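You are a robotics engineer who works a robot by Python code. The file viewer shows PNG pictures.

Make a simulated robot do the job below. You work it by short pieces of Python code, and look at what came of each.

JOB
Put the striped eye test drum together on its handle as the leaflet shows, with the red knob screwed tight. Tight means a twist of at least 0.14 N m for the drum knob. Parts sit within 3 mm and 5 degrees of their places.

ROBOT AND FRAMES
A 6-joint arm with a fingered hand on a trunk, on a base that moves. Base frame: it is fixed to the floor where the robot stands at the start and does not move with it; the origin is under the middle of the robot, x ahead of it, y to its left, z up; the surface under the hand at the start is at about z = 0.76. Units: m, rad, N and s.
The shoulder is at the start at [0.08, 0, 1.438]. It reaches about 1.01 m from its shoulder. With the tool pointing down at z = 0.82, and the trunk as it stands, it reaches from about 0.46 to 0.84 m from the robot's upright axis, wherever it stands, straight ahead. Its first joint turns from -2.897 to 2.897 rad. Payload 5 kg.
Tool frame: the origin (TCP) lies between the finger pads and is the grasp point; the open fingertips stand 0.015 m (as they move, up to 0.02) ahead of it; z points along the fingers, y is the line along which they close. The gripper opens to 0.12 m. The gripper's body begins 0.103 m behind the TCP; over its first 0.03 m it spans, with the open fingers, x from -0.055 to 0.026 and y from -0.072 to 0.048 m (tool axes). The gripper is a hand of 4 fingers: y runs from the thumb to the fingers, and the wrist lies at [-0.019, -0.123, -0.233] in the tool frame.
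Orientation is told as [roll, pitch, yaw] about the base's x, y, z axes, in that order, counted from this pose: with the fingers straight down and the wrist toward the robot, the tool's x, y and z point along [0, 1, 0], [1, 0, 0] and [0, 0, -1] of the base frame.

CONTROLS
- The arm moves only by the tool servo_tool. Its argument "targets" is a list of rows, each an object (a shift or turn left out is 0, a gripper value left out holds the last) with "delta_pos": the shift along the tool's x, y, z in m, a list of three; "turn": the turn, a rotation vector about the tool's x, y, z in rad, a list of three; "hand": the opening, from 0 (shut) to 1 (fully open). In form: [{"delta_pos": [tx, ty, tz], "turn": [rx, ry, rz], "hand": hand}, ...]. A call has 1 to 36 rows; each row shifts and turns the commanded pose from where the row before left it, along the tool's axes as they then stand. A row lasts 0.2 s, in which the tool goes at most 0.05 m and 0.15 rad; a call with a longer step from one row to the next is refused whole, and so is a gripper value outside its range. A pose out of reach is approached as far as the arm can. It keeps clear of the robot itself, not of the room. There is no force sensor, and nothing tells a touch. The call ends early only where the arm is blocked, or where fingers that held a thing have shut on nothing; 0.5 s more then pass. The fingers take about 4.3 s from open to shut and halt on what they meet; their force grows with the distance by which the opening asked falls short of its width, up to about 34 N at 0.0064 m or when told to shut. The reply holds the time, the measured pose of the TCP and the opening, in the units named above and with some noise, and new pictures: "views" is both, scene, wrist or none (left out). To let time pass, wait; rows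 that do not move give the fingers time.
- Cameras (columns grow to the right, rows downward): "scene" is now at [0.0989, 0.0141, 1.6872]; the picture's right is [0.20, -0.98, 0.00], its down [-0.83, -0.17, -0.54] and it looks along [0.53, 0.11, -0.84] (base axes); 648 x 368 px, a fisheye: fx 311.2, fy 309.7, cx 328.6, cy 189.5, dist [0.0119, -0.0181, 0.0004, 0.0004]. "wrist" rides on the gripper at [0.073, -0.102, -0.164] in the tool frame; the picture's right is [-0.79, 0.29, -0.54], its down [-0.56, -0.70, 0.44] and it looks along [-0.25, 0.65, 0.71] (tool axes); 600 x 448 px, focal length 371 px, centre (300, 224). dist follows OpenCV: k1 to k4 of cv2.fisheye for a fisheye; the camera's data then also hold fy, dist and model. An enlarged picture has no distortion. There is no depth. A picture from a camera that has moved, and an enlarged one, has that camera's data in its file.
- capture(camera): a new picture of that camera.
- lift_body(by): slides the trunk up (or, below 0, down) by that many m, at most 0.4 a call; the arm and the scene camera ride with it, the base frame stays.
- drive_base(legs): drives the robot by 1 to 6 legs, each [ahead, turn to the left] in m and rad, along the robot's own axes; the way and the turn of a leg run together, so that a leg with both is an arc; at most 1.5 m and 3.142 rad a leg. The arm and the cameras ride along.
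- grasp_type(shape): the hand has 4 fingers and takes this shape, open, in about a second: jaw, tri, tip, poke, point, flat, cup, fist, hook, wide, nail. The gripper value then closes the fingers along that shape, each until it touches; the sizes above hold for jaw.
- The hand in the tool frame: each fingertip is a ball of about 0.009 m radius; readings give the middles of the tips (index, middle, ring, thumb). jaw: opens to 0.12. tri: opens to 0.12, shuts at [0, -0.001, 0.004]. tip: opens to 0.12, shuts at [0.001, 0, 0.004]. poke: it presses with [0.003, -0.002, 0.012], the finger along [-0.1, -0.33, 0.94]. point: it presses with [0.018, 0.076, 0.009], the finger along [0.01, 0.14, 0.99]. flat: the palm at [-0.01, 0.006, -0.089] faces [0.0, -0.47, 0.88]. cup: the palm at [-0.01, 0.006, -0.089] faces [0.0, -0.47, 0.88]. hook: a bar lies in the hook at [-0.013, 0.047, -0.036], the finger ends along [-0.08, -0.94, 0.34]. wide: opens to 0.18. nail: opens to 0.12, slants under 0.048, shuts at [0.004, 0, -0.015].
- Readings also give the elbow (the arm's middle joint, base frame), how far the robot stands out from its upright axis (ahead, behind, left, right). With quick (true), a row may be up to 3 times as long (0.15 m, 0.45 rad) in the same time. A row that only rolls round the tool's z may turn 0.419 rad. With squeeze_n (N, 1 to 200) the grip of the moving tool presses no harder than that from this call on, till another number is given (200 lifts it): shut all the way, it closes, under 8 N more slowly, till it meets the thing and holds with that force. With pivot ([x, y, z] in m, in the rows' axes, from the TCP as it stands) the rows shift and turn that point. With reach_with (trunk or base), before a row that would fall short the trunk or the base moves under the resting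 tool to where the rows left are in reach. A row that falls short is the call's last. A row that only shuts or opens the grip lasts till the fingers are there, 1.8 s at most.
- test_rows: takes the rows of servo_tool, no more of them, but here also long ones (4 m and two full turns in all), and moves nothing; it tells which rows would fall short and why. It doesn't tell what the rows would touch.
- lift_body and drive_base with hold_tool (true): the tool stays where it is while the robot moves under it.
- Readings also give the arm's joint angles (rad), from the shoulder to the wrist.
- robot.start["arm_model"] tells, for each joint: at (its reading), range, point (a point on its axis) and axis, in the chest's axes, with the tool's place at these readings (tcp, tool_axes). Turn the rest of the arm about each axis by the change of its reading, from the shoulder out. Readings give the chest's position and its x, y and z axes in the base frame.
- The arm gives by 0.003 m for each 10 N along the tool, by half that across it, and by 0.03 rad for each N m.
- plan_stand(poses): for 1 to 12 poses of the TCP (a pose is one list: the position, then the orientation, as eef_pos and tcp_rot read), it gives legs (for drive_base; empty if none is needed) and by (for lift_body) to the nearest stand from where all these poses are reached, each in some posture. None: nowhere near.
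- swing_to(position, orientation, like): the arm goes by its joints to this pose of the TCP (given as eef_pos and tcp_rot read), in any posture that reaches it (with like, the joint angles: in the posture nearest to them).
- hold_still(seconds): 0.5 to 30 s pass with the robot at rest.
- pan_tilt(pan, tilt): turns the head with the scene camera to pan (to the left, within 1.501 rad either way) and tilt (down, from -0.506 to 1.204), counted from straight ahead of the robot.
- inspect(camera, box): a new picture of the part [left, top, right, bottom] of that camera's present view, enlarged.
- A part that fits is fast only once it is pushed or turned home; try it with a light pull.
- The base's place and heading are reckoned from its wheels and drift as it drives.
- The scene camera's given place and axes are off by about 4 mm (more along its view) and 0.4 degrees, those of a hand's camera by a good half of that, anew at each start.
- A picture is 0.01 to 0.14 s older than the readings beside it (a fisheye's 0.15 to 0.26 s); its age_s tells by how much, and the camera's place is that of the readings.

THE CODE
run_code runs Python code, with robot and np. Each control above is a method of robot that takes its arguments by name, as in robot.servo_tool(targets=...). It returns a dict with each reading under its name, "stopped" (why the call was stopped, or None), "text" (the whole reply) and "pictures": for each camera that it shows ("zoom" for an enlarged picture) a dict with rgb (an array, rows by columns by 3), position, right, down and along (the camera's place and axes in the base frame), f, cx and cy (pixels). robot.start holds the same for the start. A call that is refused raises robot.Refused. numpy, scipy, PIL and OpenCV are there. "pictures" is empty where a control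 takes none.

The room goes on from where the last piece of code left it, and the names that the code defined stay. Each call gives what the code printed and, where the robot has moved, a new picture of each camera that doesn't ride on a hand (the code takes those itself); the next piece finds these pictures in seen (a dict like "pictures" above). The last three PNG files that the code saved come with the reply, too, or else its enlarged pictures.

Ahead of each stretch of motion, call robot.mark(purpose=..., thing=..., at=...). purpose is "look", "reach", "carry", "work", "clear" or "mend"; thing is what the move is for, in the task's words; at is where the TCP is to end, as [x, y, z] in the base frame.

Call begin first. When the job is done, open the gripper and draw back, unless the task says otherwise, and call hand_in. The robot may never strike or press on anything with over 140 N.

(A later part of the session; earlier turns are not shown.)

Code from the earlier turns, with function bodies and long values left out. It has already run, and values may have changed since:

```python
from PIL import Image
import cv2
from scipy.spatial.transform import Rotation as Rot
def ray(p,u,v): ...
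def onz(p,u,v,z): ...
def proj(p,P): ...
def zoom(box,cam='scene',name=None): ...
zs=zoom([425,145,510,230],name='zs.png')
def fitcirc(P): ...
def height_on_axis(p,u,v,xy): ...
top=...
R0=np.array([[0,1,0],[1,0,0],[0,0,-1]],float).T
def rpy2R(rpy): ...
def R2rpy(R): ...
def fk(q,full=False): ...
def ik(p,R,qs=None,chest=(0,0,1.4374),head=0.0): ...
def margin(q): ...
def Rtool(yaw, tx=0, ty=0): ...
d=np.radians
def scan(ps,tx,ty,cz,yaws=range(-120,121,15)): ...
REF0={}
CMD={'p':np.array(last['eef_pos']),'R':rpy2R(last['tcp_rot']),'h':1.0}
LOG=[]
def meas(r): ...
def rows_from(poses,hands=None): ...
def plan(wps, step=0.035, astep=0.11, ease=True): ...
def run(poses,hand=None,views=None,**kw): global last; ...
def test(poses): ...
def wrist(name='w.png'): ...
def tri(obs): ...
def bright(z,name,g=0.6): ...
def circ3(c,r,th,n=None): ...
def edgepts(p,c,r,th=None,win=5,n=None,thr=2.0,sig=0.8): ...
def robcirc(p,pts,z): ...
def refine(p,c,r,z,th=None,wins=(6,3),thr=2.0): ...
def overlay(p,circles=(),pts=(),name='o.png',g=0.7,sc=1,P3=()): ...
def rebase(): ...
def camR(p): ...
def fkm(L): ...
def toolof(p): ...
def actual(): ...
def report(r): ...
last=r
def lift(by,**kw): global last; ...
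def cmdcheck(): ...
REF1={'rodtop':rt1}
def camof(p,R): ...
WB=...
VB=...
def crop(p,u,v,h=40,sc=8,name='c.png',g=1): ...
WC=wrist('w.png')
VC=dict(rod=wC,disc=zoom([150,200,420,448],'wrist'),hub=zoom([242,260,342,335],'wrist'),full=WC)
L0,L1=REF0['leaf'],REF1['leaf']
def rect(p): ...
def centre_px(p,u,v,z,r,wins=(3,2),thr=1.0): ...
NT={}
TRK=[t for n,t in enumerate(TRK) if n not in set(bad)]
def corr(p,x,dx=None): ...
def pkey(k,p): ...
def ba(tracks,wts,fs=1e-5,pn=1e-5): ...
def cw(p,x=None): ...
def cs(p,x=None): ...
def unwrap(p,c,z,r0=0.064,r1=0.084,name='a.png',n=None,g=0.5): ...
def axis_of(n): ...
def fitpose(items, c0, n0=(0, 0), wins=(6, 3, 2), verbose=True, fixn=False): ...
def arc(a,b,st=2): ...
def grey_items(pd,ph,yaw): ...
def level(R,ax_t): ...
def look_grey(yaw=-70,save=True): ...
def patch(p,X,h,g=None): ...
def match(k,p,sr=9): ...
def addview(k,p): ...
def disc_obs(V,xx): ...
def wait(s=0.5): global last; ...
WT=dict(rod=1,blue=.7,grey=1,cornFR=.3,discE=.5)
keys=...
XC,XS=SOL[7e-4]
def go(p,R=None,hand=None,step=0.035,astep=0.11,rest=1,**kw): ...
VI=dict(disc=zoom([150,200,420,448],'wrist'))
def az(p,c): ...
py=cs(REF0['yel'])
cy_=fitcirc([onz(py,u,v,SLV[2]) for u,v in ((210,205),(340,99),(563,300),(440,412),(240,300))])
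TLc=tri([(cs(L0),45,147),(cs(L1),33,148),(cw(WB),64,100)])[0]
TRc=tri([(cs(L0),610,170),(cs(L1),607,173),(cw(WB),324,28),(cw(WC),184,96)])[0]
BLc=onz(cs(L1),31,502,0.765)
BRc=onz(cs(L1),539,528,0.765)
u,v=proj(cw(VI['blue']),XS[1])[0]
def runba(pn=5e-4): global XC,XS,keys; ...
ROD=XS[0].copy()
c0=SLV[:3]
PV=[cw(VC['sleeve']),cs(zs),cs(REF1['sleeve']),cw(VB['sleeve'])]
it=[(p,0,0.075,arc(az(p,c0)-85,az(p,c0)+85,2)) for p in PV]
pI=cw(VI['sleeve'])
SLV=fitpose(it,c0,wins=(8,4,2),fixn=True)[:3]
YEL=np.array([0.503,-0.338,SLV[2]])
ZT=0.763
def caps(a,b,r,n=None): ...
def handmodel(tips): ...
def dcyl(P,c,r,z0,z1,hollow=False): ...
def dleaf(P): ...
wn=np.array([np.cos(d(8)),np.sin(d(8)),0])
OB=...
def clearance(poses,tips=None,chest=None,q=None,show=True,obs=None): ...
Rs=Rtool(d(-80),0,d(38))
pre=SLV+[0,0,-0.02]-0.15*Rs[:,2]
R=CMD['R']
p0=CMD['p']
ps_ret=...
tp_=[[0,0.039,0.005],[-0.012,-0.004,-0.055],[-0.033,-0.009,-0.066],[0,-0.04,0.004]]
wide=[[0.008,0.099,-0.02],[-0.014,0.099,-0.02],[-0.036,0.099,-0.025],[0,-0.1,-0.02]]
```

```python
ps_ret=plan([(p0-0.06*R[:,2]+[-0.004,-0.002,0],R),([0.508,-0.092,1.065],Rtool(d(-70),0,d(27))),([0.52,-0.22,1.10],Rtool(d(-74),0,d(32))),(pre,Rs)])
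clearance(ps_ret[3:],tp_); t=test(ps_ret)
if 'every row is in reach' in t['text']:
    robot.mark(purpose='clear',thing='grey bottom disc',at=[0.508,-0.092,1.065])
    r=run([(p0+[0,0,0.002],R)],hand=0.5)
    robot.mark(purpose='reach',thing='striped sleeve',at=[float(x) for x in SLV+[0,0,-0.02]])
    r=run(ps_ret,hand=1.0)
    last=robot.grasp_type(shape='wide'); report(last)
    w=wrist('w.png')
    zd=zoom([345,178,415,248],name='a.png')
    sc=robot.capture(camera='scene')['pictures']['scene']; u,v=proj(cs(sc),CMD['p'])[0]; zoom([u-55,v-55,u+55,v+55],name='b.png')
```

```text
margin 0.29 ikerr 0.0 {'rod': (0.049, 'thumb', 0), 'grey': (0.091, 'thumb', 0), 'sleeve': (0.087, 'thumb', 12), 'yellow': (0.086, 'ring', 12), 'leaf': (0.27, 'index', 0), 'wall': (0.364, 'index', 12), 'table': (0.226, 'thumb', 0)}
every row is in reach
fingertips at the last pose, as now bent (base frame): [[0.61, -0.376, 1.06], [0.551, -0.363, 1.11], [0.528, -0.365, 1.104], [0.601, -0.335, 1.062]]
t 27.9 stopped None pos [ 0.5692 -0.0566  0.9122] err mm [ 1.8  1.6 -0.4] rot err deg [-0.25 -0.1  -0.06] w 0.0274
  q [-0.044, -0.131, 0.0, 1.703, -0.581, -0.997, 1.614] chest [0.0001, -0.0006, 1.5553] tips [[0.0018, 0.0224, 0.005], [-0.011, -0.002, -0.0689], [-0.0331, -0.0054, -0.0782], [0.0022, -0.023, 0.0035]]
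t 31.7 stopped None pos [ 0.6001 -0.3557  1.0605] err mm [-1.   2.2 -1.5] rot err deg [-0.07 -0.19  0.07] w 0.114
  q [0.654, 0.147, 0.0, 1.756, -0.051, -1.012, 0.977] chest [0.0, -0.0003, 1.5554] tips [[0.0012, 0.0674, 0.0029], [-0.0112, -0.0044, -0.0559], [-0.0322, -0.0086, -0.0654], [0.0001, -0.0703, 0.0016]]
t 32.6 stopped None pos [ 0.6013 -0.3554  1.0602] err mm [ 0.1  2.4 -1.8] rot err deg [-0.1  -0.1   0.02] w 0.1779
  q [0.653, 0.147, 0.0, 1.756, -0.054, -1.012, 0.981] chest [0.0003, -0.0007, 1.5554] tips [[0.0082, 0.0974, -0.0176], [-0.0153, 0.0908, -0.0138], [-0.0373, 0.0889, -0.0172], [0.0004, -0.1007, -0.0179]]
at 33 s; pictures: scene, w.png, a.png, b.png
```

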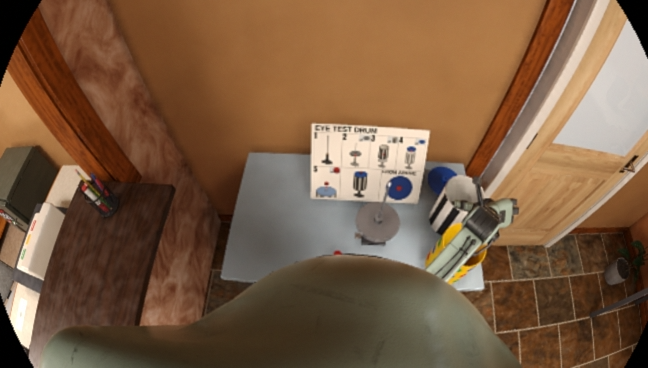

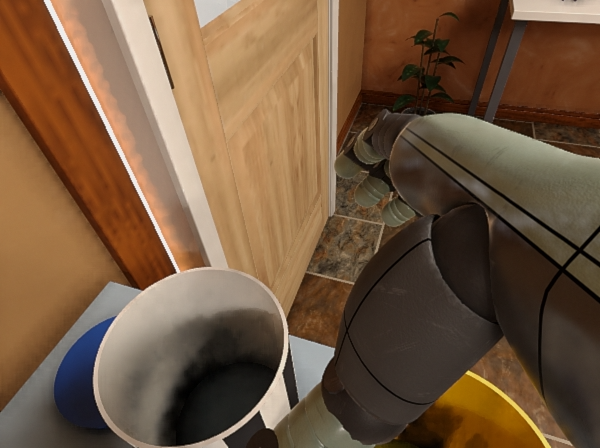

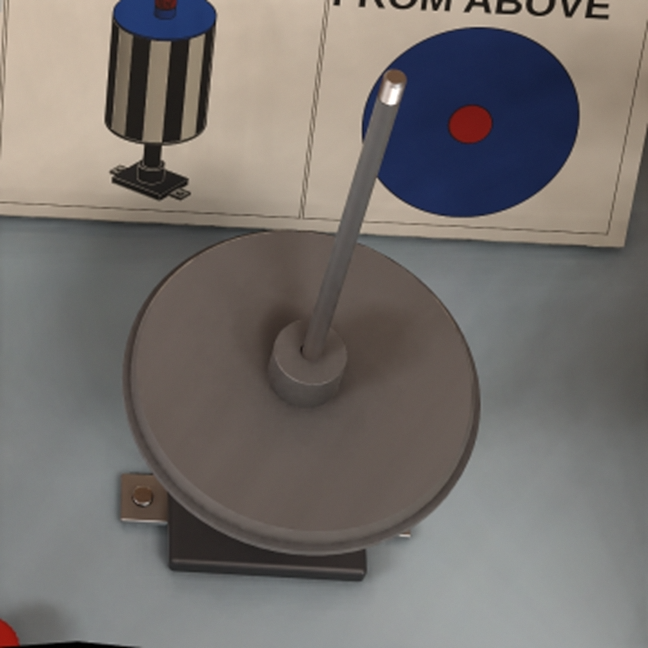

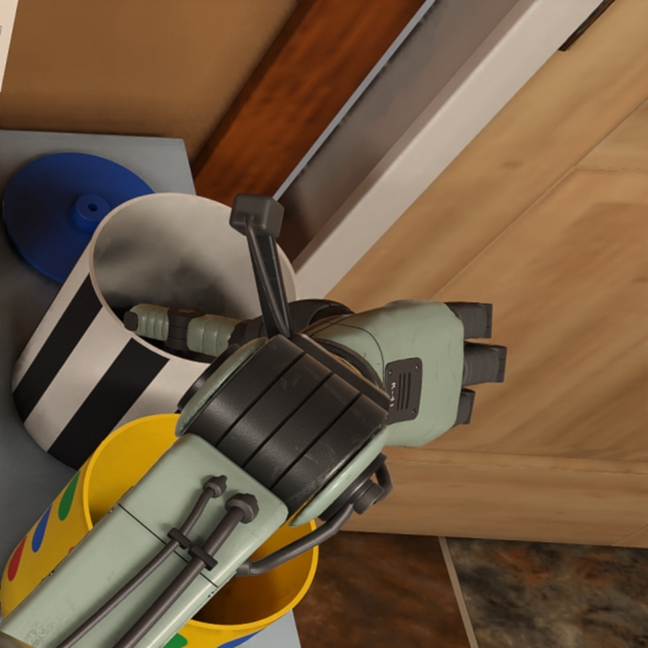

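```python
wait(0.5)
zd=zoom([345,178,415,248]); p=cs(zd)
xg=fitpose([(p,0,0.0148,arc(-90,90,4)),(p,-0.022,0.0699,arc(-50,40,1)),(p,-0.0305,0.0753,arc(90,260,1))],[ROD[0],ROD[1],0.92])
VS=dict(sl=zoom([60,248,327,448],'wrist')); p=cw(VS['sl'])
a=refine(p,SLV[:2],0.075,SLV[2],th=arc(az(p,SLV)-100,az(p,SLV)+100),wins=(4,2)); print(a[:3])
overlay(p,[(SLV,0.075),(SLV,0.0725)],name='a.png',sc=1.3)
w=wrist(None); tp,tR=toolof(w)
sc=robot.capture(camera='scene')['pictures']['scene']; u,v=proj(cs(sc),tp+tR@[0,-0.08,-0.04])[0]; zt_=zoom([u-27,v-27,u+27,v+27])
def gridov(p,name,xs=0.0,sc=1.5):
    im=cv2.resize((255*(p['rgb']/255.)**0.6).astype(np.uint8),None,fx=sc,fy=sc,interpolation=cv2.INTER_CUBIC)
    for y in (-0.1,-0.08,-0.06,0.06,0.08,0.1):
        uv=proj(p,[tp+tR@[xs,y,z] for z in (-0.08,-0.06,-0.04,-0.02,0)])*sc
        cv2.polylines(im,[uv.astype(np.int32)],False,(0,255,255),1)
        for q in uv: cv2.circle(im,tuple(int(a) for a in q),2,(255,0,0),-1)
    Image.fromarray(im).save(name)
gridov(cw(w),'b.png'); gridov(cs(zt_),'c.png',sc=1.2)
```

```text
t 33.1 stopped None pos [ 0.6012 -0.3553  1.0602] err mm [ 0.   2.6 -1.8] rot err deg [-0.08 -0.09  0.01] w 0.179
  q [0.651, 0.147, 0.0, 1.756, -0.054, -1.012, 0.981] chest [0.0003, -0.0006, 1.5554] tips [[0.0083, 0.098, -0.0188], [-0.0151, 0.0988, -0.0175], [-0.0367, 0.0989, -0.0238], [0.0, -0.1001, -0.019]]
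c [ 0.5722 -0.0578  0.9176] tilt deg [-0.35 -3.  ] res mm [(36, np.float64(0.679), np.float64(0.684)), (85, np.float64(0.019), np.float64(0.252)), (170, np.float64(0.016), np.float64(0.088))]
(array([ 0.6931, -0.3409]), np.float64(0.07481634171017354), np.float64(4.5859026695758975e-05))
at 33 s; pictures: scene, a.png, b.png, c.png
```

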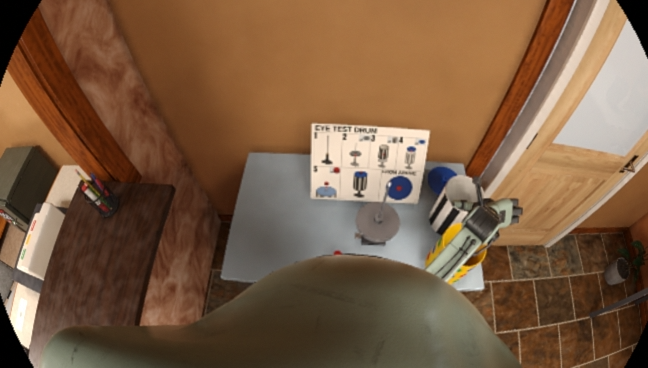

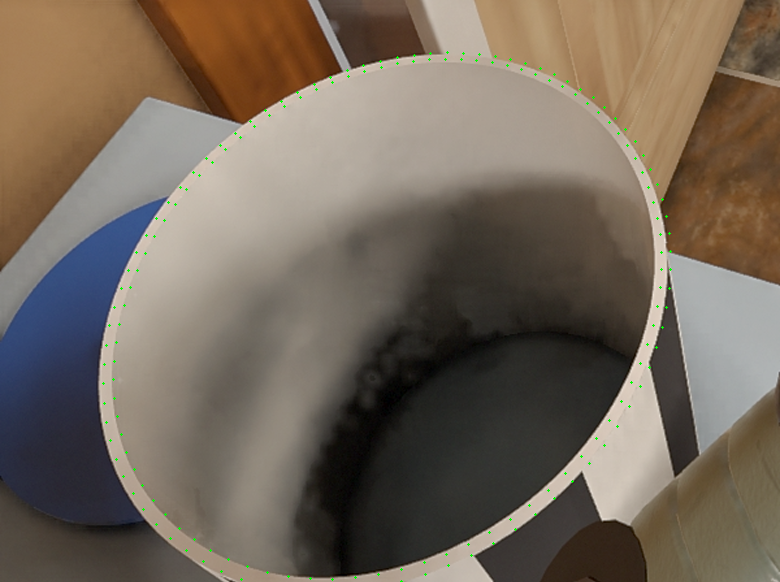

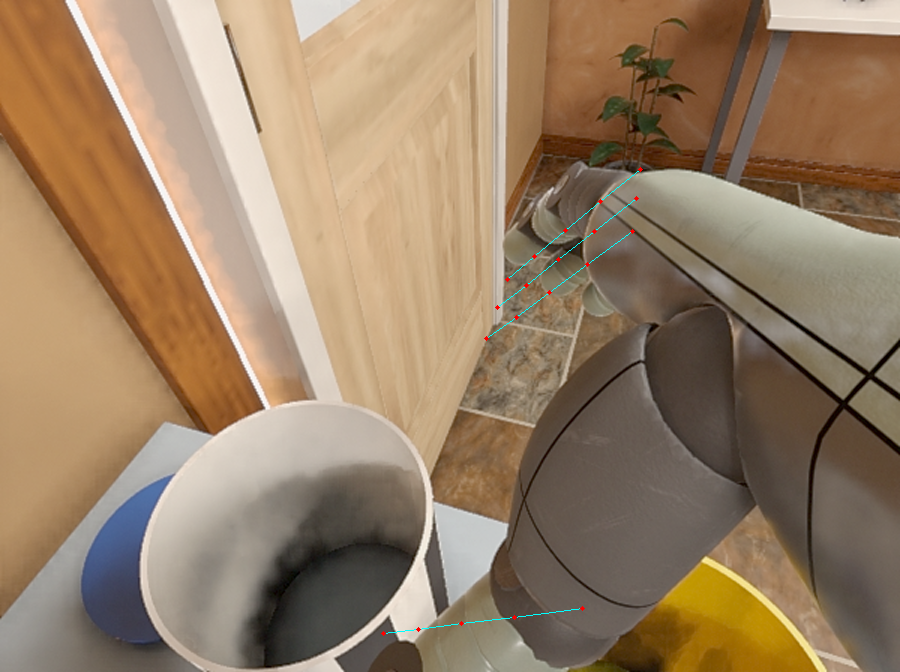

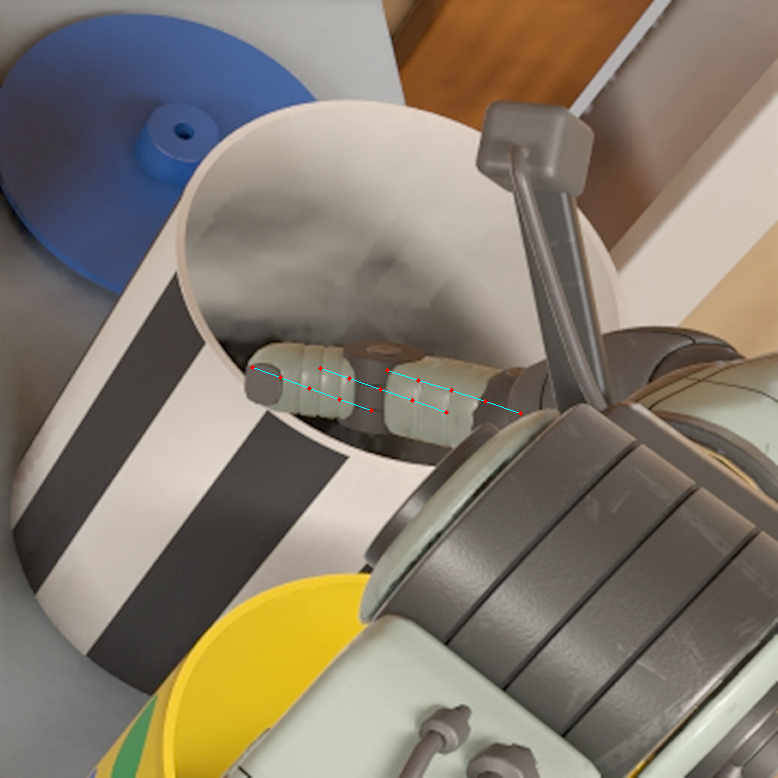

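```python
wt=cw(camof(np.zeros(3),np.eye(3)))
def onx(p,u,v,x):
    o,dd=ray(p,u,v); return o+dd*(x-o[0])/dd[0]
for nm,pts in dict(open120=[(254,413),(310,352)],w60=[(268,379),(319,363)],w25=[(280,343),(320,348)],wide=[(263,443),(335,378)]).items():
    print(nm,[onx(wt,u,v,x) for (u,v),x in zip(pts,(0.012,0.016))])
zf=zoom([310,95,450,235],'wrist'); bright(zf,'a.png',0.5)
zf2=zoom([220,340,380,448],'wrist'); bright(zf2,'b.png',0.5)
p=cs(zt_); o,dd=ray(p,378/1.2,349/1.2); o=tR.T@(o-tp); dd=tR.T@dd; 
o2,d2=ray(wt,263,446)
A=np.c_[dd,-d2]; s=np.linalg.lstsq(A,o2-o,rcond=None)[0]; print(o+dd*s[0],o2+d2*s[1])
```

```text
open120 [array([ 0.012 , -0.0627, -0.0221]), array([ 0.016 , -0.0474, -0.0576])]
w60 [array([ 0.012 , -0.0499, -0.0238]), array([ 0.016 , -0.0526, -0.065 ])]
w25 [array([ 0.012 , -0.0341, -0.023 ]), array([ 0.016 , -0.0472, -0.0632])]
wide [array([ 0.012 , -0.0733, -0.0372]), array([ 0.016 , -0.0589, -0.0754])]
[ 0.0099 -0.0757 -0.0274] [ 0.0077 -0.0725 -0.0291]
at 33 s; pictures: a.png, b.png
```

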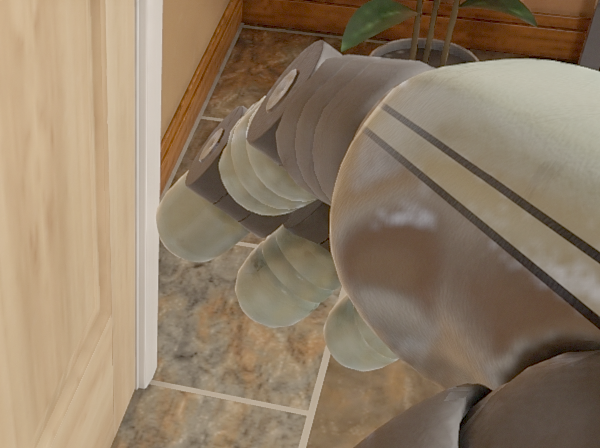

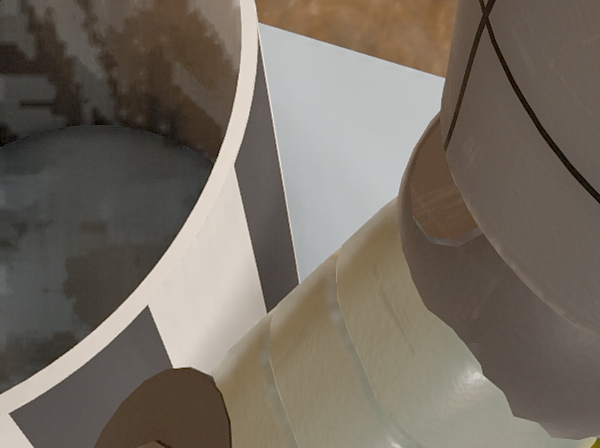

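```python
def Rpinch(yaw,tx,ty): return Rot.from_euler('z',d(yaw)).as_matrix()@R0@Rot.from_euler('x',d(tx)).as_matrix()@Rot.from_euler('y',d(ty)).as_matrix()
ch=(0.001,0,1.555)
for side,nm in ((-1,'fingers in'),(1,'thumb in')):
    for tx,ty,dep in ((0,0,.07),(-8,0,.07),(-20,0,.07),(0,20,.05),(0,30,.04),(-8,30,.04),(-8,-20,.055),(-8,-30,.045),(-8,-40,.035),(-20,-20,.055),(-20,-30,.045)):
        out=[]
        for yaw in range(-105,106,15):
            p=np.r_[ROD[:2]+side*0.074*np.array([np.cos(d(yaw)),np.sin(d(yaw))]),ROD[2]+0.21-dep]
            q,e=ik(p,Rpinch(yaw,tx,ty),qs=[0,0.3,0,2.0,0,-1.7,-d(yaw)],chest=ch)
            if e<0.001: out.append('%d:%.2f'%(yaw,margin(q)))
        print(nm,tx,ty,dep,out)
```

```text
fingers in 0 0 0.07 []
fingers in -8 0 0.07 []
fingers in -20 0 0.07 ['-60:0.00', '-45:0.10', '15:0.02', '30:0.12', '45:0.02']
fingers in 0 20 0.05 []
fingers in 0 30 0.04 []
fingers in -8 30 0.04 ['-75:0.00', '0:0.01']
fingers in -8 -20 0.055 []
fingers in -8 -30 0.045 ['45:0.04', '60:0.01']
fingers in -8 -40 0.035 ['-15:0.04', '60:0.11', '75:0.07']
fingers in -20 -20 0.055 ['-45:0.00', '-30:0.11', '45:0.15', '60:0.08']
fingers in -20 -30 0.045 ['-30:0.10', '-15:0.03', '45:0.05', '60:0.18', '75:0.08']
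thumb in 0 0 0.07 ['-30:0.00', '-15:0.03', '0:0.04', '15:0.02']
thumb in -8 0 0.07 ['-60:0.01', '-45:0.08', '-30:0.14', '-15:0.17', '0:0.17', '15:0.15', '30:0.11', '45:0.04']
thumb in -20 0 0.07 ['-75:0.07', '-60:0.20', '-45:0.30', '-30:0.30', '-15:0.29', '0:0.31', '15:0.36', '30:0.32', '45:0.22', '60:0.11']
thumb in 0 20 0.05 ['-45:0.03', '-30:0.06', '-15:0.07', '0:0.05', '15:0.01']
thumb in 0 30 0.04 ['-75:0.02', '-60:0.08', '-45:0.11', '-30:0.13', '-15:0.13', '0:0.09', '15:0.04']
thumb in -8 30 0.04 ['-90:0.06', '-75:0.15', '-60:0.18', '-45:0.22', '-30:0.27', '-15:0.26', '0:0.22', '15:0.15', '30:0.06']
thumb in -8 -20 0.055 ['-45:0.03', '-30:0.10', '-15:0.16', '0:0.19', '15:0.19', '30:0.17', '45:0.13', '60:0.07']
thumb in -8 -30 0.045 ['-45:0.02', '-30:0.12', '-15:0.19', '0:0.23', '15:0.25', '30:0.24', '45:0.21', '60:0.15', '75:0.07']
thumb in -8 -40 0.035 ['-45:0.03', '-30:0.14', '-15:0.23', '0:0.30', '15:0.31', '30:0.23', '45:0.18', '60:0.17', '75:0.18', '90:0.08']
thumb in -20 -20 0.055 ['-60:0.08', '-45:0.20', '-30:0.31', '-15:0.35', '0:0.28', '15:0.25', '30:0.25', '45:0.30', '60:0.25', '75:0.13']
thumb in -20 -30 0.045 ['-60:0.04', '-45:0.18', '-30:0.30', '-15:0.39', '0:0.31', '15:0.23', '30:0.20', '45:0.21', '60:0.26', '75:0.23', '90:0.10']
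at 33 s; pictures: none, as the robot has not moved
```

```python
SLV=np.array([0.6928,-0.3412,0.9635])
yw=-72; Rs=Rpinch(yw,0,30); uy=np.array([np.cos(d(yw)),np.sin(d(yw)),0]); ux=np.array([-uy[1],uy[0],0])
GS=SLV+0.0737*uy+0.005*ux+[0,0,-0.04]; print(GS)
ps=plan([(GS-0.075*Rs[:,2],Rs),(GS,Rs)],step=0.018)
half=[[0.008,0.04,0.004],[-0.014,0.04,0.004],[-0.036,0.04,0],[0,-0.04,0.003]]
print(len(ps)); clearance(ps,half); clearance(ps[:7],wide); clearance(ps,[[0.008,0.069,0.004],[-0.014,0.069,0.004],[-0.036,0.069,0],[0,-0.07,0.003]]); t=test(ps)
```

```text
[ 0.7203 -0.4097  0.9235]
14
margin 0.67 ikerr 0.0 {'rod': (0.183, 'fore', 13), 'grey': (0.232, 'wrist', 13), 'sleeve': (0.022, 'thumb', 12), 'yellow': (0.05, 'wrist', 13), 'leaf': (0.183, 'thumb', 13), 'wall': (0.242, 'index', 13), 'table': (0.132, 'ring', 13)}
margin 0.84 ikerr 0.0 {'rod': (0.192, 'thumb', 0), 'grey': (0.211, 'thumb', 0), 'sleeve': (0.05, 'thumb', 6), 'yellow': (0.069, 'thumb', 6), 'leaf': (0.243, 'thumb', 6), 'wall': (0.299, 'index', 6), 'table': (0.236, 'ring', 6)}
margin 0.67 ikerr 0.0 {'rod': (0.183, 'fore', 13), 'grey': (0.216, 'thumb', 0), 'sleeve': (0.027, 'thumb', 13), 'yellow': (0.05, 'wrist', 13), 'leaf': (0.164, 'thumb', 13), 'wall': (0.237, 'index', 13), 'table': (0.132, 'ring', 13)}
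every row is in reach
fingertips at the last pose, as now bent (base frame): [[0.749, -0.503, 0.945], [0.731, -0.509, 0.933], [0.711, -0.516, 0.927], [0.681, -0.316, 0.941]]
at 33 s; pictures: scene
```

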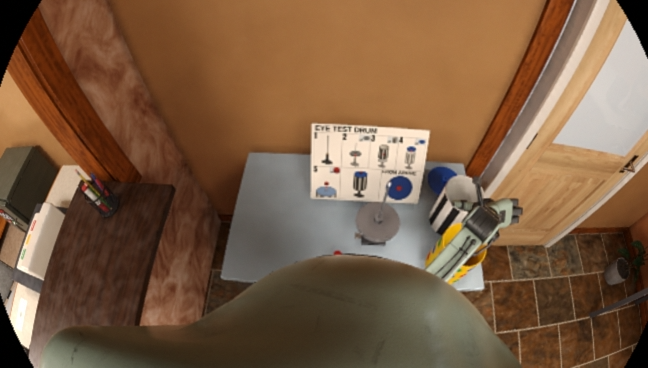

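```python
def run(poses,hand=None,hands=None,quiet=False,**kw):
    global last
    if hand is not None: hands=[hand]*len(poses)
    r=robot.servo_tool(targets=rows_from(poses,hands),**kw); last=r
    CMD['p'],CMD['R']=np.array(poses[-1][0]),poses[-1][1]
    if hands is not None: CMD['h']=[h for h in hands if h is not None][-1]
    if not quiet: report(r)
    if r['stopped']: print(r['text'])
    LOG.append({k:v for k,v in r.items() if k not in('pictures','text')})
    return r
def grip(h,n=1,**kw):
    global last
    last=robot.servo_tool(targets=[{'hand':h}]*n,**kw); CMD['h']=h; report(last)
robot.mark(purpose='reach',thing='striped sleeve',at=[float(x) for x in GS])
r=run(ps+[ps[-1]],hand=0.17)
w=wrist('w.png'); tp,tR=toolof(w)
ws=zoom([110,180,470,448],'wrist'); overlay(cw(ws),[(SLV,0.075),(SLV,0.0725),(np.r_[SLV[:2],0.7635],0.0725)],P3=[tp+tR@np.array(t) for t in last['fingertips']],name='a.png',sc=1.3)
```

```text
t 36.6 stopped None pos [ 0.7216 -0.4084  0.9256] err mm [1.3 1.3 2.1] rot err deg [-0.11 -0.43  0.17] w 0.0314
  q [0.613, 0.599, 0.0, 0.714, -0.08, -0.503, 0.878] chest [0.0002, -0.0005, 1.5554] tips [[0.0084, 0.0242, 0.0037], [-0.0143, 0.0253, 0.004], [-0.0352, 0.0248, -0.0005], [0.0003, -0.026, 0.0032]]
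at 37 s; pictures: scene, w.png, a.png
```

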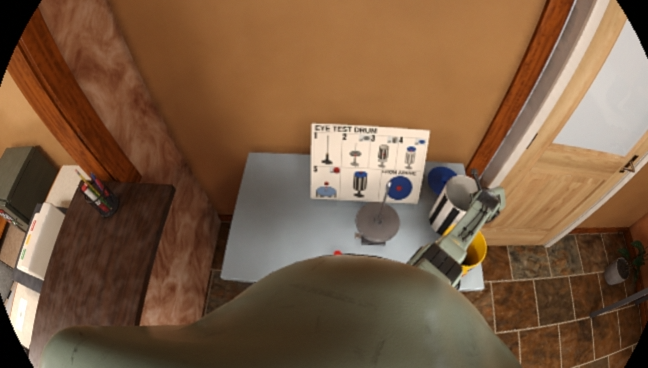

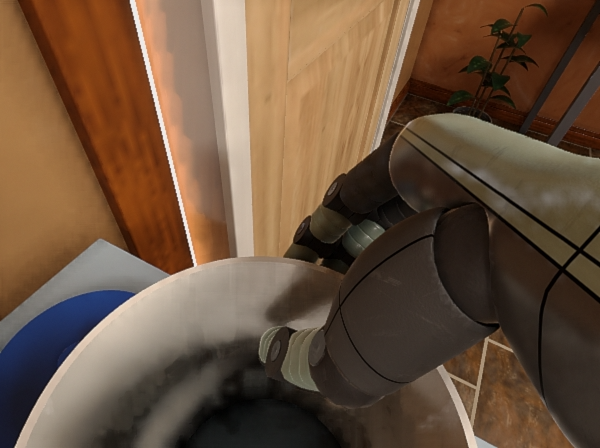

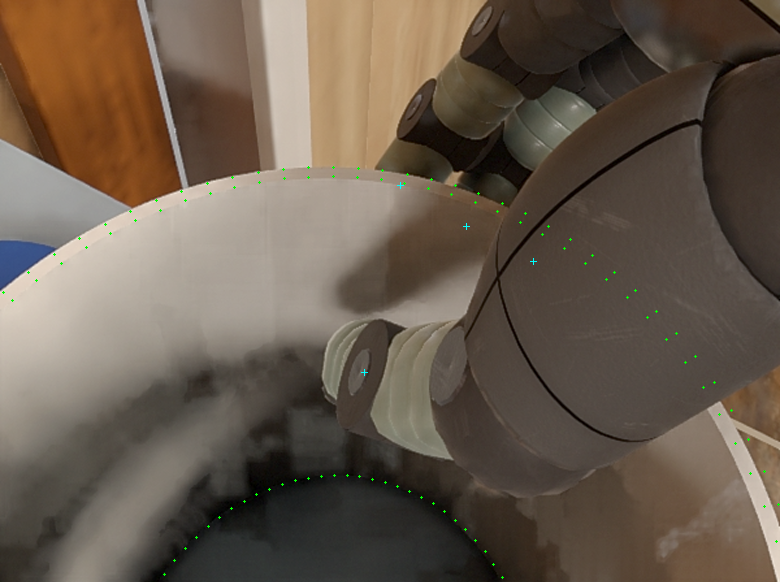

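```python
def look_sleeve(x0=None,wins=(14,7,3,2),name='a.png'):
    global slv_t,slv_ax
    ws=zoom([10,96,482,448],'wrist'); p=cw(ws); tp,tR=toolof(ws)
    yaw=np.degrees(np.arctan2(tR[1,1],tR[0,1]))
    c=tp+tR@slv_t; a_=tR@slv_ax; n=np.array([-a_[1],a_[0]])
    if x0 is not None: c,n=x0[:3],x0[3:]
    it=[(p,0,0.075,np.r_[arc(yaw+15,yaw+125,1),arc(yaw-125,yaw-85,1)]),(p,-0.2,0.0725,arc(yaw-35,yaw+65,1))]
    x=fitpose(it,c,n,wins=wins); a_=axis_of(x[3:])
    overlay(p,[(x[:3],0.075,x[3:]),(x[:3]-0.2*a_,0.0725,x[3:])],name=name,sc=1.3,P3=[ROD])
    slv_t,slv_ax=tR.T@(x[:3]-tp),tR.T@a_; print('in tool',slv_t,slv_ax,'bottom',x[:3]-0.2*a_)
    return x,it
slv_t,slv_ax=tR.T@(SLV-tp),tR.T@np.array([0,0,1.])
xs,_=look_sleeve(wins=(4,3,2))
grip(0.0,squeeze_n=200)
xs,_=look_sleeve()
```

```text
c [ 0.6944 -0.341   0.9625] tilt deg [0.04 0.1 ] res mm [(95, np.float64(0.001), np.float64(0.002)), (80, np.float64(-0.024), np.float64(0.187))]
in tool [ 0.0146 -0.0723 -0.0345] [ 0.5068  0.0054 -0.8621] bottom [ 0.694  -0.3409  0.7625]
t 38.9 stopped None pos [ 0.721  -0.4077  0.9256] err mm [0.7 2.  2.1] rot err deg [-0.06 -0.49  0.22] w 0.0
  q [0.613, 0.597, 0.0, 0.716, -0.08, -0.501, 0.876] chest [0.0001, -0.0004, 1.5554] tips [[0.0065, 0.0039, 0.0053], [-0.0163, 0.0052, 0.0037], [-0.0353, 0.0012, -0.0012], [0.0001, -0.009, 0.0024]]
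c [ 0.6997 -0.3374  0.9621] tilt deg [0.61 1.85] res mm [(89, np.float64(-0.002), np.float64(0.015)), (90, np.float64(0.008), np.float64(0.487))]
in tool [ 0.0201 -0.0733 -0.0308] [ 0.5301  0.024  -0.8476] bottom [ 0.6932 -0.3352  0.7622]
at 39 s; pictures: scene, a.png
```

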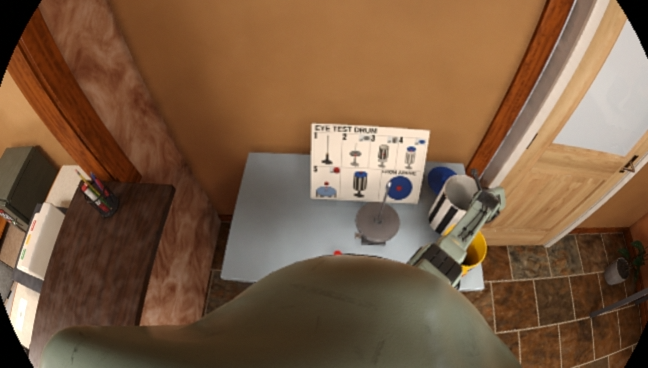

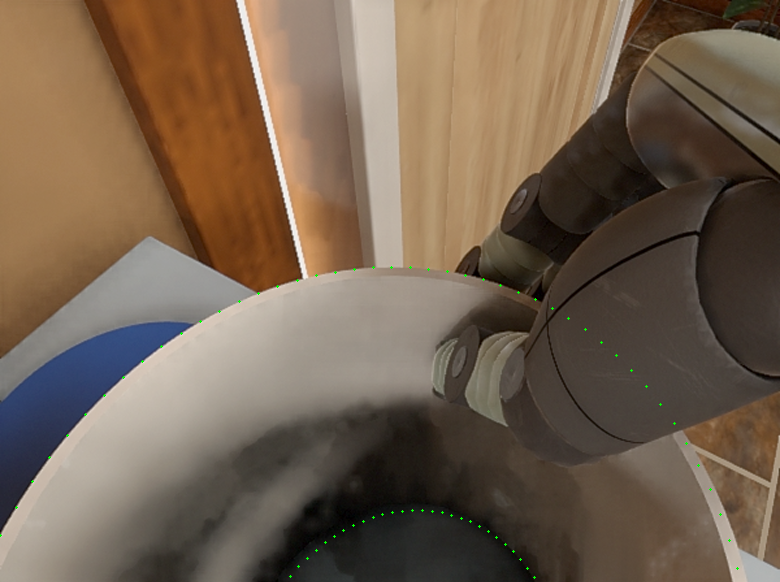

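```python
robot.mark(purpose='carry',thing='striped sleeve',at=[0.636,-0.095,1.053])
r=go(CMD['p']+[0,0.005,0.06],step=0.018)
xs,_=look_sleeve(wins=(25,14,7,3,2))
sc=robot.capture(camera='scene')['pictures']['scene']; u,v=proj(cs(sc),xs[:3]-[0,0,0.08])[0]; z_=zoom([u-50,v-50,u+50,v+50]); a_=axis_of(xs[3:])
overlay(cs(z_),[(xs[:3],0.075,xs[3:]),(xs[:3]-0.2*a_,0.075,xs[3:])],name='b.png')
```

```text
t 40.8 stopped None pos [ 0.7202 -0.4043  0.9858] err mm [-0.1  0.5  2.3] rot err deg [-0.18 -0.41 -0.03] w 0.0
  q [0.606, 0.524, 0.0, 1.026, -0.066, -0.74, 0.859] chest [0.0002, -0.0001, 1.555] tips [[0.0065, 0.0039, 0.0053], [-0.0133, 0.005, 0.0039], [-0.0356, -0.0003, -0.0008], [0.0001, -0.009, 0.0024]]
c [ 0.7006 -0.3285  1.0042] tilt deg [-6.9  -3.05] res mm [(90, np.float64(0.003), np.float64(0.004)), (65, np.float64(-0.001), np.float64(0.663))]
in tool [ 0.0135 -0.0781 -0.0138] [ 0.4894 -0.1254 -0.863 ] bottom [ 0.7112 -0.3525  0.8059]
at 41 s; pictures: scene, a.png, b.png
```

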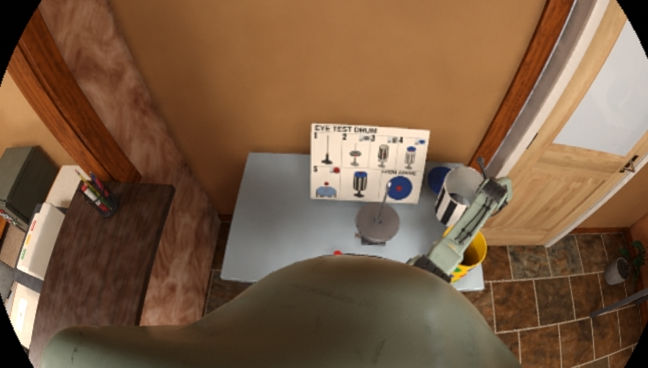

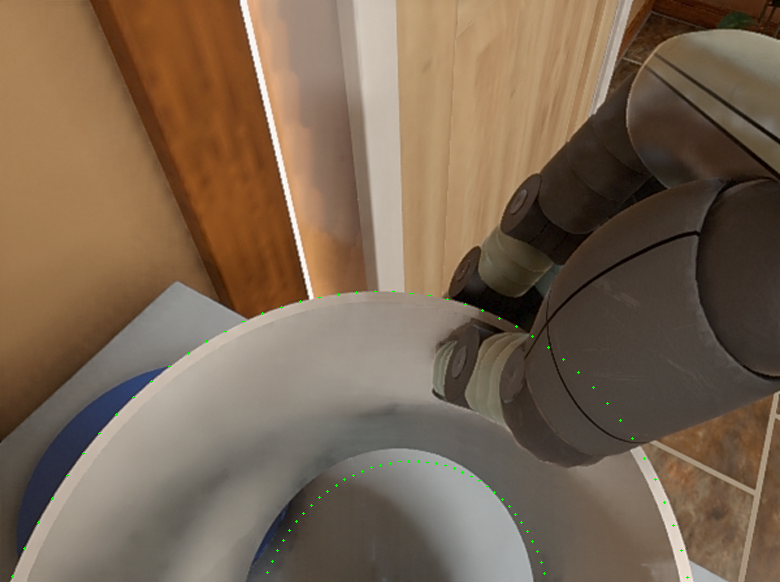

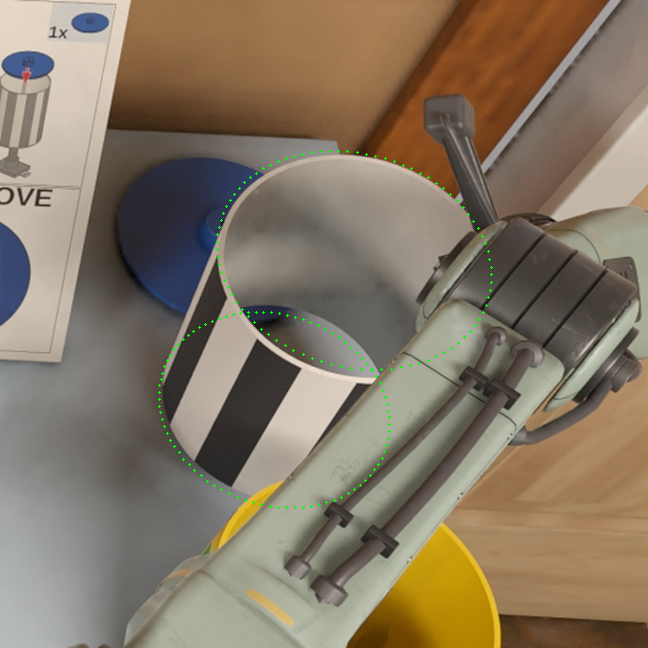

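```python
def pinch_depth(x):
    tp,tR=actual(); a_=axis_of(x[3:]); out=[]
    for t in last['fingertips']:
        v=tp+tR@np.array(t)-x[:3]; out.append((round(float(-v@a_)*1000,1),round(float(np.linalg.norm(v-a_*(v@a_)))*1000,1)))
    print('tips depth,radius mm',out)
x0=xs.copy(); x0[3:]=np.radians([-9.5,-3.7]); x0[2]-=0.002
xs,it=look_sleeve(x0,wins=(10,7,3,2)); pinch_depth(xs)
a_=axis_of(xs[3:]); overlay(cs(z_),[(xs[:3],0.075,xs[3:]),(xs[:3]-0.2*a_,0.075,xs[3:])],name='b.png')
```

```text
c [ 0.6982 -0.3286  1.004 ] tilt deg [-7.06 -6.42] res mm [(89, np.float64(0.002), np.float64(0.004)), (100, np.float64(-0.004), np.float64(0.008))]
in tool [ 0.0114 -0.0787 -0.0148] [ 0.4395 -0.146  -0.8863] bottom [ 0.7205 -0.3531  0.8067]
tips depth,radius mm [(32.0, 78.9), (39.6, 80.0), (44.5, 81.1), (30.4, 66.0)]
at 41 s; pictures: a.png, b.png
```

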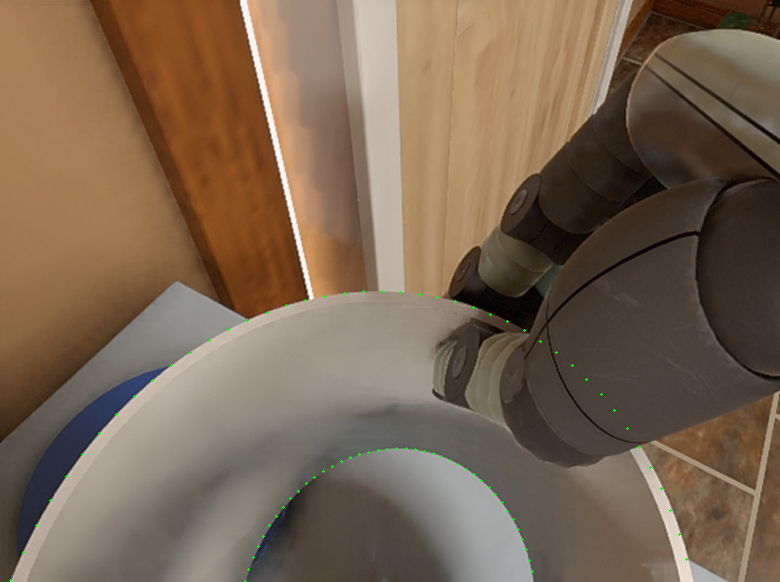

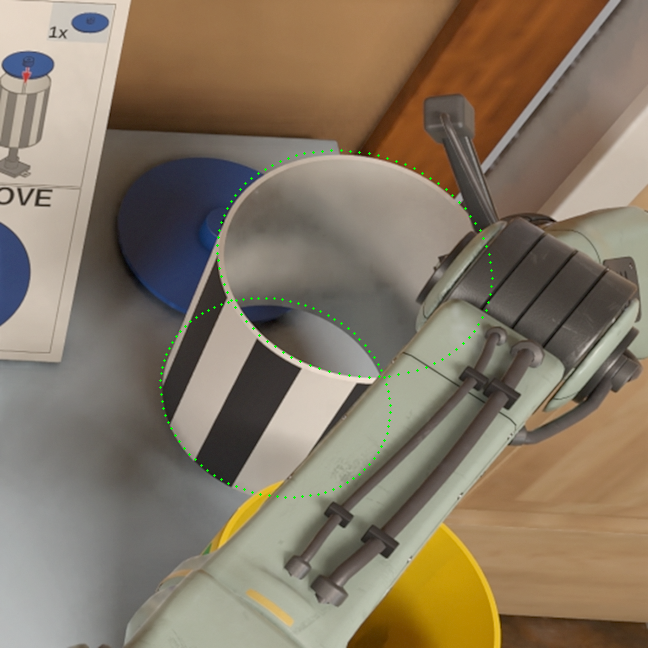

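```python
wait(1.0)
xs,it=look_sleeve(wins=(10,7,3,2)); pinch_depth(xs)
sc=robot.capture(camera='scene')['pictures']['scene']; u,v=proj(cs(sc),xs[:3]-[0,0,0.08])[0]; z_=zoom([u-50,v-50,u+50,v+50]); a_=axis_of(xs[3:])
overlay(cs(z_),[(xs[:3],0.075,xs[3:]),(xs[:3]-0.2*a_,0.075,xs[3:])],name='b.png')
```

```text
t 41.8 stopped None pos [ 0.7207 -0.4045  0.9857] err mm [0.4 0.2 2.2] rot err deg [-0.16 -0.39 -0.02] w 0.0
  q [0.606, 0.525, 0.0, 1.023, -0.066, -0.738, 0.859] chest [0.0002, 0.0, 1.555] tips [[0.0075, 0.0052, 0.0053], [-0.0133, 0.005, 0.0039], [-0.0356, -0.0003, -0.0008], [0.0001, -0.009, 0.0024]]
c [ 0.699  -0.3287  1.0039] tilt deg [-7.18 -6.06] res mm [(89, np.float64(0.003), np.float64(0.006)), (100, np.float64(0.0), np.float64(0.003))]
in tool [ 0.0117 -0.0787 -0.0147] [ 0.4452 -0.1466 -0.8833] bottom [ 0.72   -0.3537  0.8066]
tips depth,radius mm [(31.8, 80.3), (39.8, 79.9), (44.8, 81.0), (30.5, 66.0)]
at 42 s; pictures: scene, a.png, b.png
```

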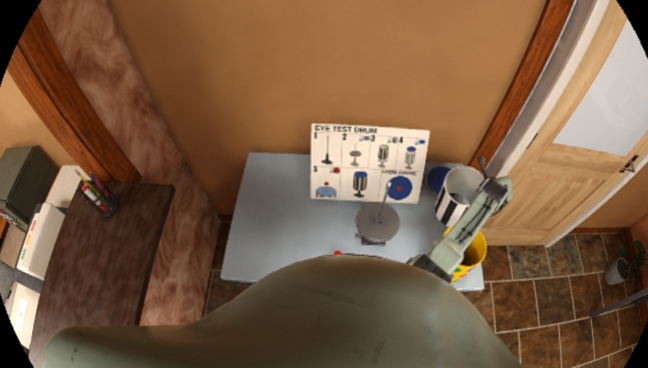

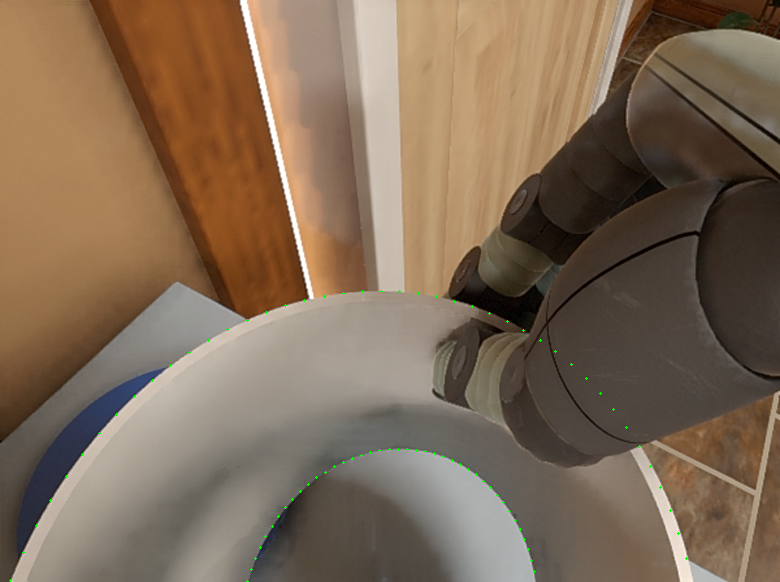

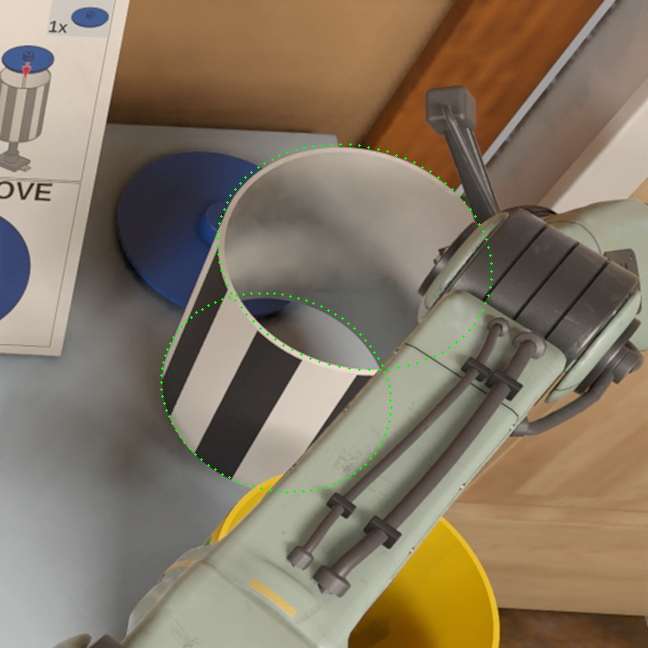

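```python
def sleeve_pts(p,R):
    a_=R@slv_ax; c=p+R@slv_t; n=np.array([-a_[1],a_[0]]); n*=np.arcsin(np.linalg.norm(n))/max(np.linalg.norm(n),1e-9)
    return np.concatenate([circ3(c-h*a_,0.074,arc(0,360,4),n) for h in np.linspace(0,0.2,21)])
def sleeve_clear(poses):
    out={}
    for k in('rod','yellow','leaf','grey'):
        dd=[OB[k](sleeve_pts(p,R)).min() for p,R in poses]; out[k]=(round(float(min(dd)),4),int(np.argmin(dd)))
    print(out)
def dense(poses,m=3):
    out=[]; prev=(CMD['p'],CMD['R'])
    for p,R in poses:
        for t in np.arange(1,m+1)/m: out.append((prev[0]+t*(p-prev[0]),prev[1]@Rot.from_rotvec(t*Rot.from_matrix(prev[1].T@R).as_rotvec()).as_matrix()))
        prev=(p,R)
    return out
def U(y): return np.array([np.cos(d(y)),np.sin(d(y)),0])
for yaw in (-45,-35,-25):
  for ty in (30,34):
    p=np.r_[ROD[:2],1.333]+0.085*U(yaw); q,e=ik(p,Rpinch(yaw,0,ty),qs=[0,0.3,0,2.0,0,-1.7,-d(yaw)],chest=ch); print(yaw,ty,round(e,4),round(margin(q),3),q)
OB2={k:v for k,v in OB.items() if k!='sleeve'}
Rtop=Rpinch(-35,0,33); ptop=np.r_[ROD[:2],1.335]+0.085*U(-35)
pside=ptop+[0.035,-0.115,0]
ps1=plan([([0.715,-0.385,1.13],Rpinch(-66,0,30)),([0.70,-0.31,1.28],Rpinch(-52,0,32)),(pside,Rpinch(-42,0,33))],step=0.028)
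print(len(ps1)); clearance(ps1+[(ptop,Rtop)],obs=OB2); sleeve_clear(dense(ps1)); sleeve_clear(dense(ps1+[(ptop,Rtop)],20)[-20:]); t=test(ps1+[(ptop,Rtop)])
```

```text
-45 30 0.0 0.028 [ 0.3267  0.5163  0.      2.2677  0.0998 -1.9794  0.716 ]
-45 34 0.0 0.08 [ 0.3572  0.485   0.      2.2826  0.1675 -1.927   0.7606]
-35 30 0.0 0.05 [ 0.3623  0.5413  0.      2.2055  0.2609 -1.9568  0.6266]
-35 34 0.0 0.099 [ 0.3935  0.5144  0.      2.2125  0.3305 -1.9078  0.6667]
-25 30 0.0 0.064 [ 0.3861  0.5706  0.      2.134   0.4068 -1.9434  0.5305]
-25 34 0.0 0.108 [ 0.4164  0.5484  0.      2.1329  0.4768 -1.8989  0.5667]
18
margin 0.08 ikerr 0.0 {'rod': (0.186, 'fore', 0), 'grey': (0.266, 'thumb', 0), 'yellow': (0.108, 'thumb', 0), 'leaf': (0.221, 'thumb', 0), 'wall': (0.243, 'index', 13), 'table': (0.202, 'ring', 0)}
{'rod': (0.067, 53), 'yellow': (0.0491, 0), 'leaf': (0.0711, 0), 'grey': (0.1643, 0)}
{'rod': (0.0193, 12), 'yellow': (0.2005, 0), 'leaf': (0.2116, 0), 'grey': (0.2456, 15)}
every row is in reach
fingertips at the last pose, as now bent (base frame): [[0.649, -0.101, 1.335], [0.639, -0.115, 1.325], [0.623, -0.13, 1.317], [0.634, -0.098, 1.333]]
at 42 s; pictures: scene
```

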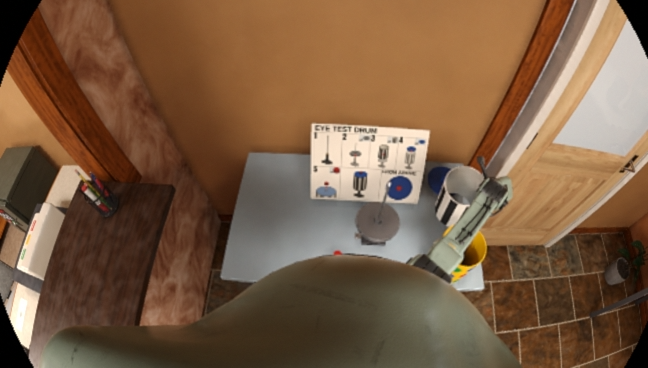

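```python
old_t=slv_t.copy()
r=run(ps1)
xs,it=look_sleeve(wins=(14,10,7,3,2)); pinch_depth(xs)
low=sleeve_pts(*actual())[:,2].min(); print('lowest',low)
if r['stopped'] is None and low>ROD[2]+0.009 and np.linalg.norm(old_t-slv_t)<0.004:
    ps2=plan([(ptop,Rtop)],step=0.025); sleeve_clear(dense(ps2))
    r=run(ps2)
    xs,it=look_sleeve(wins=(14,10,7,3,2)); pinch_depth(xs)
sc=robot.capture(camera='scene')['pictures']['scene']; u,v=proj(cs(sc),xs[:3]-[0,0,0.12])[0]; z_=zoom([u-65,v-65,u+65,v+65]); a_=axis_of(xs[3:])
overlay(cs(z_),[(xs[:3],0.075,xs[3:]),(xs[:3]-0.2*a_,0.075,xs[3:])],name='b.png',P3=[ROD])
```

```text
t 46.0 stopped None pos [ 0.6781 -0.2214  1.3366] err mm [2.3 0.2 1.6] rot err deg [-0.19 -0.24 -0.05] w 0.0
  q [0.538, 0.627, 0.0, 1.981, 0.321, -1.803, 0.602] chest [-0.0, 0.0002, 1.555] tips [[0.0075, 0.0052, 0.0053], [-0.0133, 0.005, 0.0039], [-0.0351, -0.0005, 0.0002], [0.0001, -0.009, 0.0024]]
c [ 0.6212 -0.1668  1.3547] tilt deg [ -1.54 -10.65] res mm [(84, np.float64(-0.003), np.float64(0.007)), (100, np.float64(0.0), np.float64(0.007))]
in tool [ 0.0121 -0.0787 -0.0143] [ 0.4486 -0.1499 -0.8811] bottom [ 0.6582 -0.1721  1.1582]
tips depth,radius mm [(31.9, 80.2), (40.0, 80.0), (45.7, 80.5), (30.5, 66.0)]
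lowest 1.1444089342665655
{'rod': (0.019, 12), 'yellow': (0.1997, 0), 'leaf': (0.2107, 0), 'grey': (0.2454, 9)}
t 47.8 stopped None pos [ 0.6406 -0.1037  1.3336] err mm [-0.3  2.9 -1.4] rot err deg [-0.14 -0.   -0.18] w 0.0
  q [0.379, 0.525, 0.0, 2.215, 0.305, -1.925, 0.661] chest [0.0004, 0.0003, 1.555] tips [[0.0075, 0.0052, 0.0053], [-0.0133, 0.005, 0.0039], [-0.0351, -0.0005, 0.0002], [0.0001, -0.009, 0.0024]]
c [ 0.5777 -0.0562  1.3518] tilt deg [ -0.41 -10.66] res mm [(88, np.float64(0.005), np.float64(0.007)), (100, np.float64(0.001), np.float64(0.168))]
in tool [ 0.0121 -0.0788 -0.014 ] [ 0.449  -0.1539 -0.8802] bottom [ 0.6147 -0.0576  1.1552]
tips depth,radius mm [(31.9, 80.1), (40.0, 79.9), (45.7, 80.4), (30.5, 65.9)]
at 48 s; pictures: scene, a.png, b.png
```

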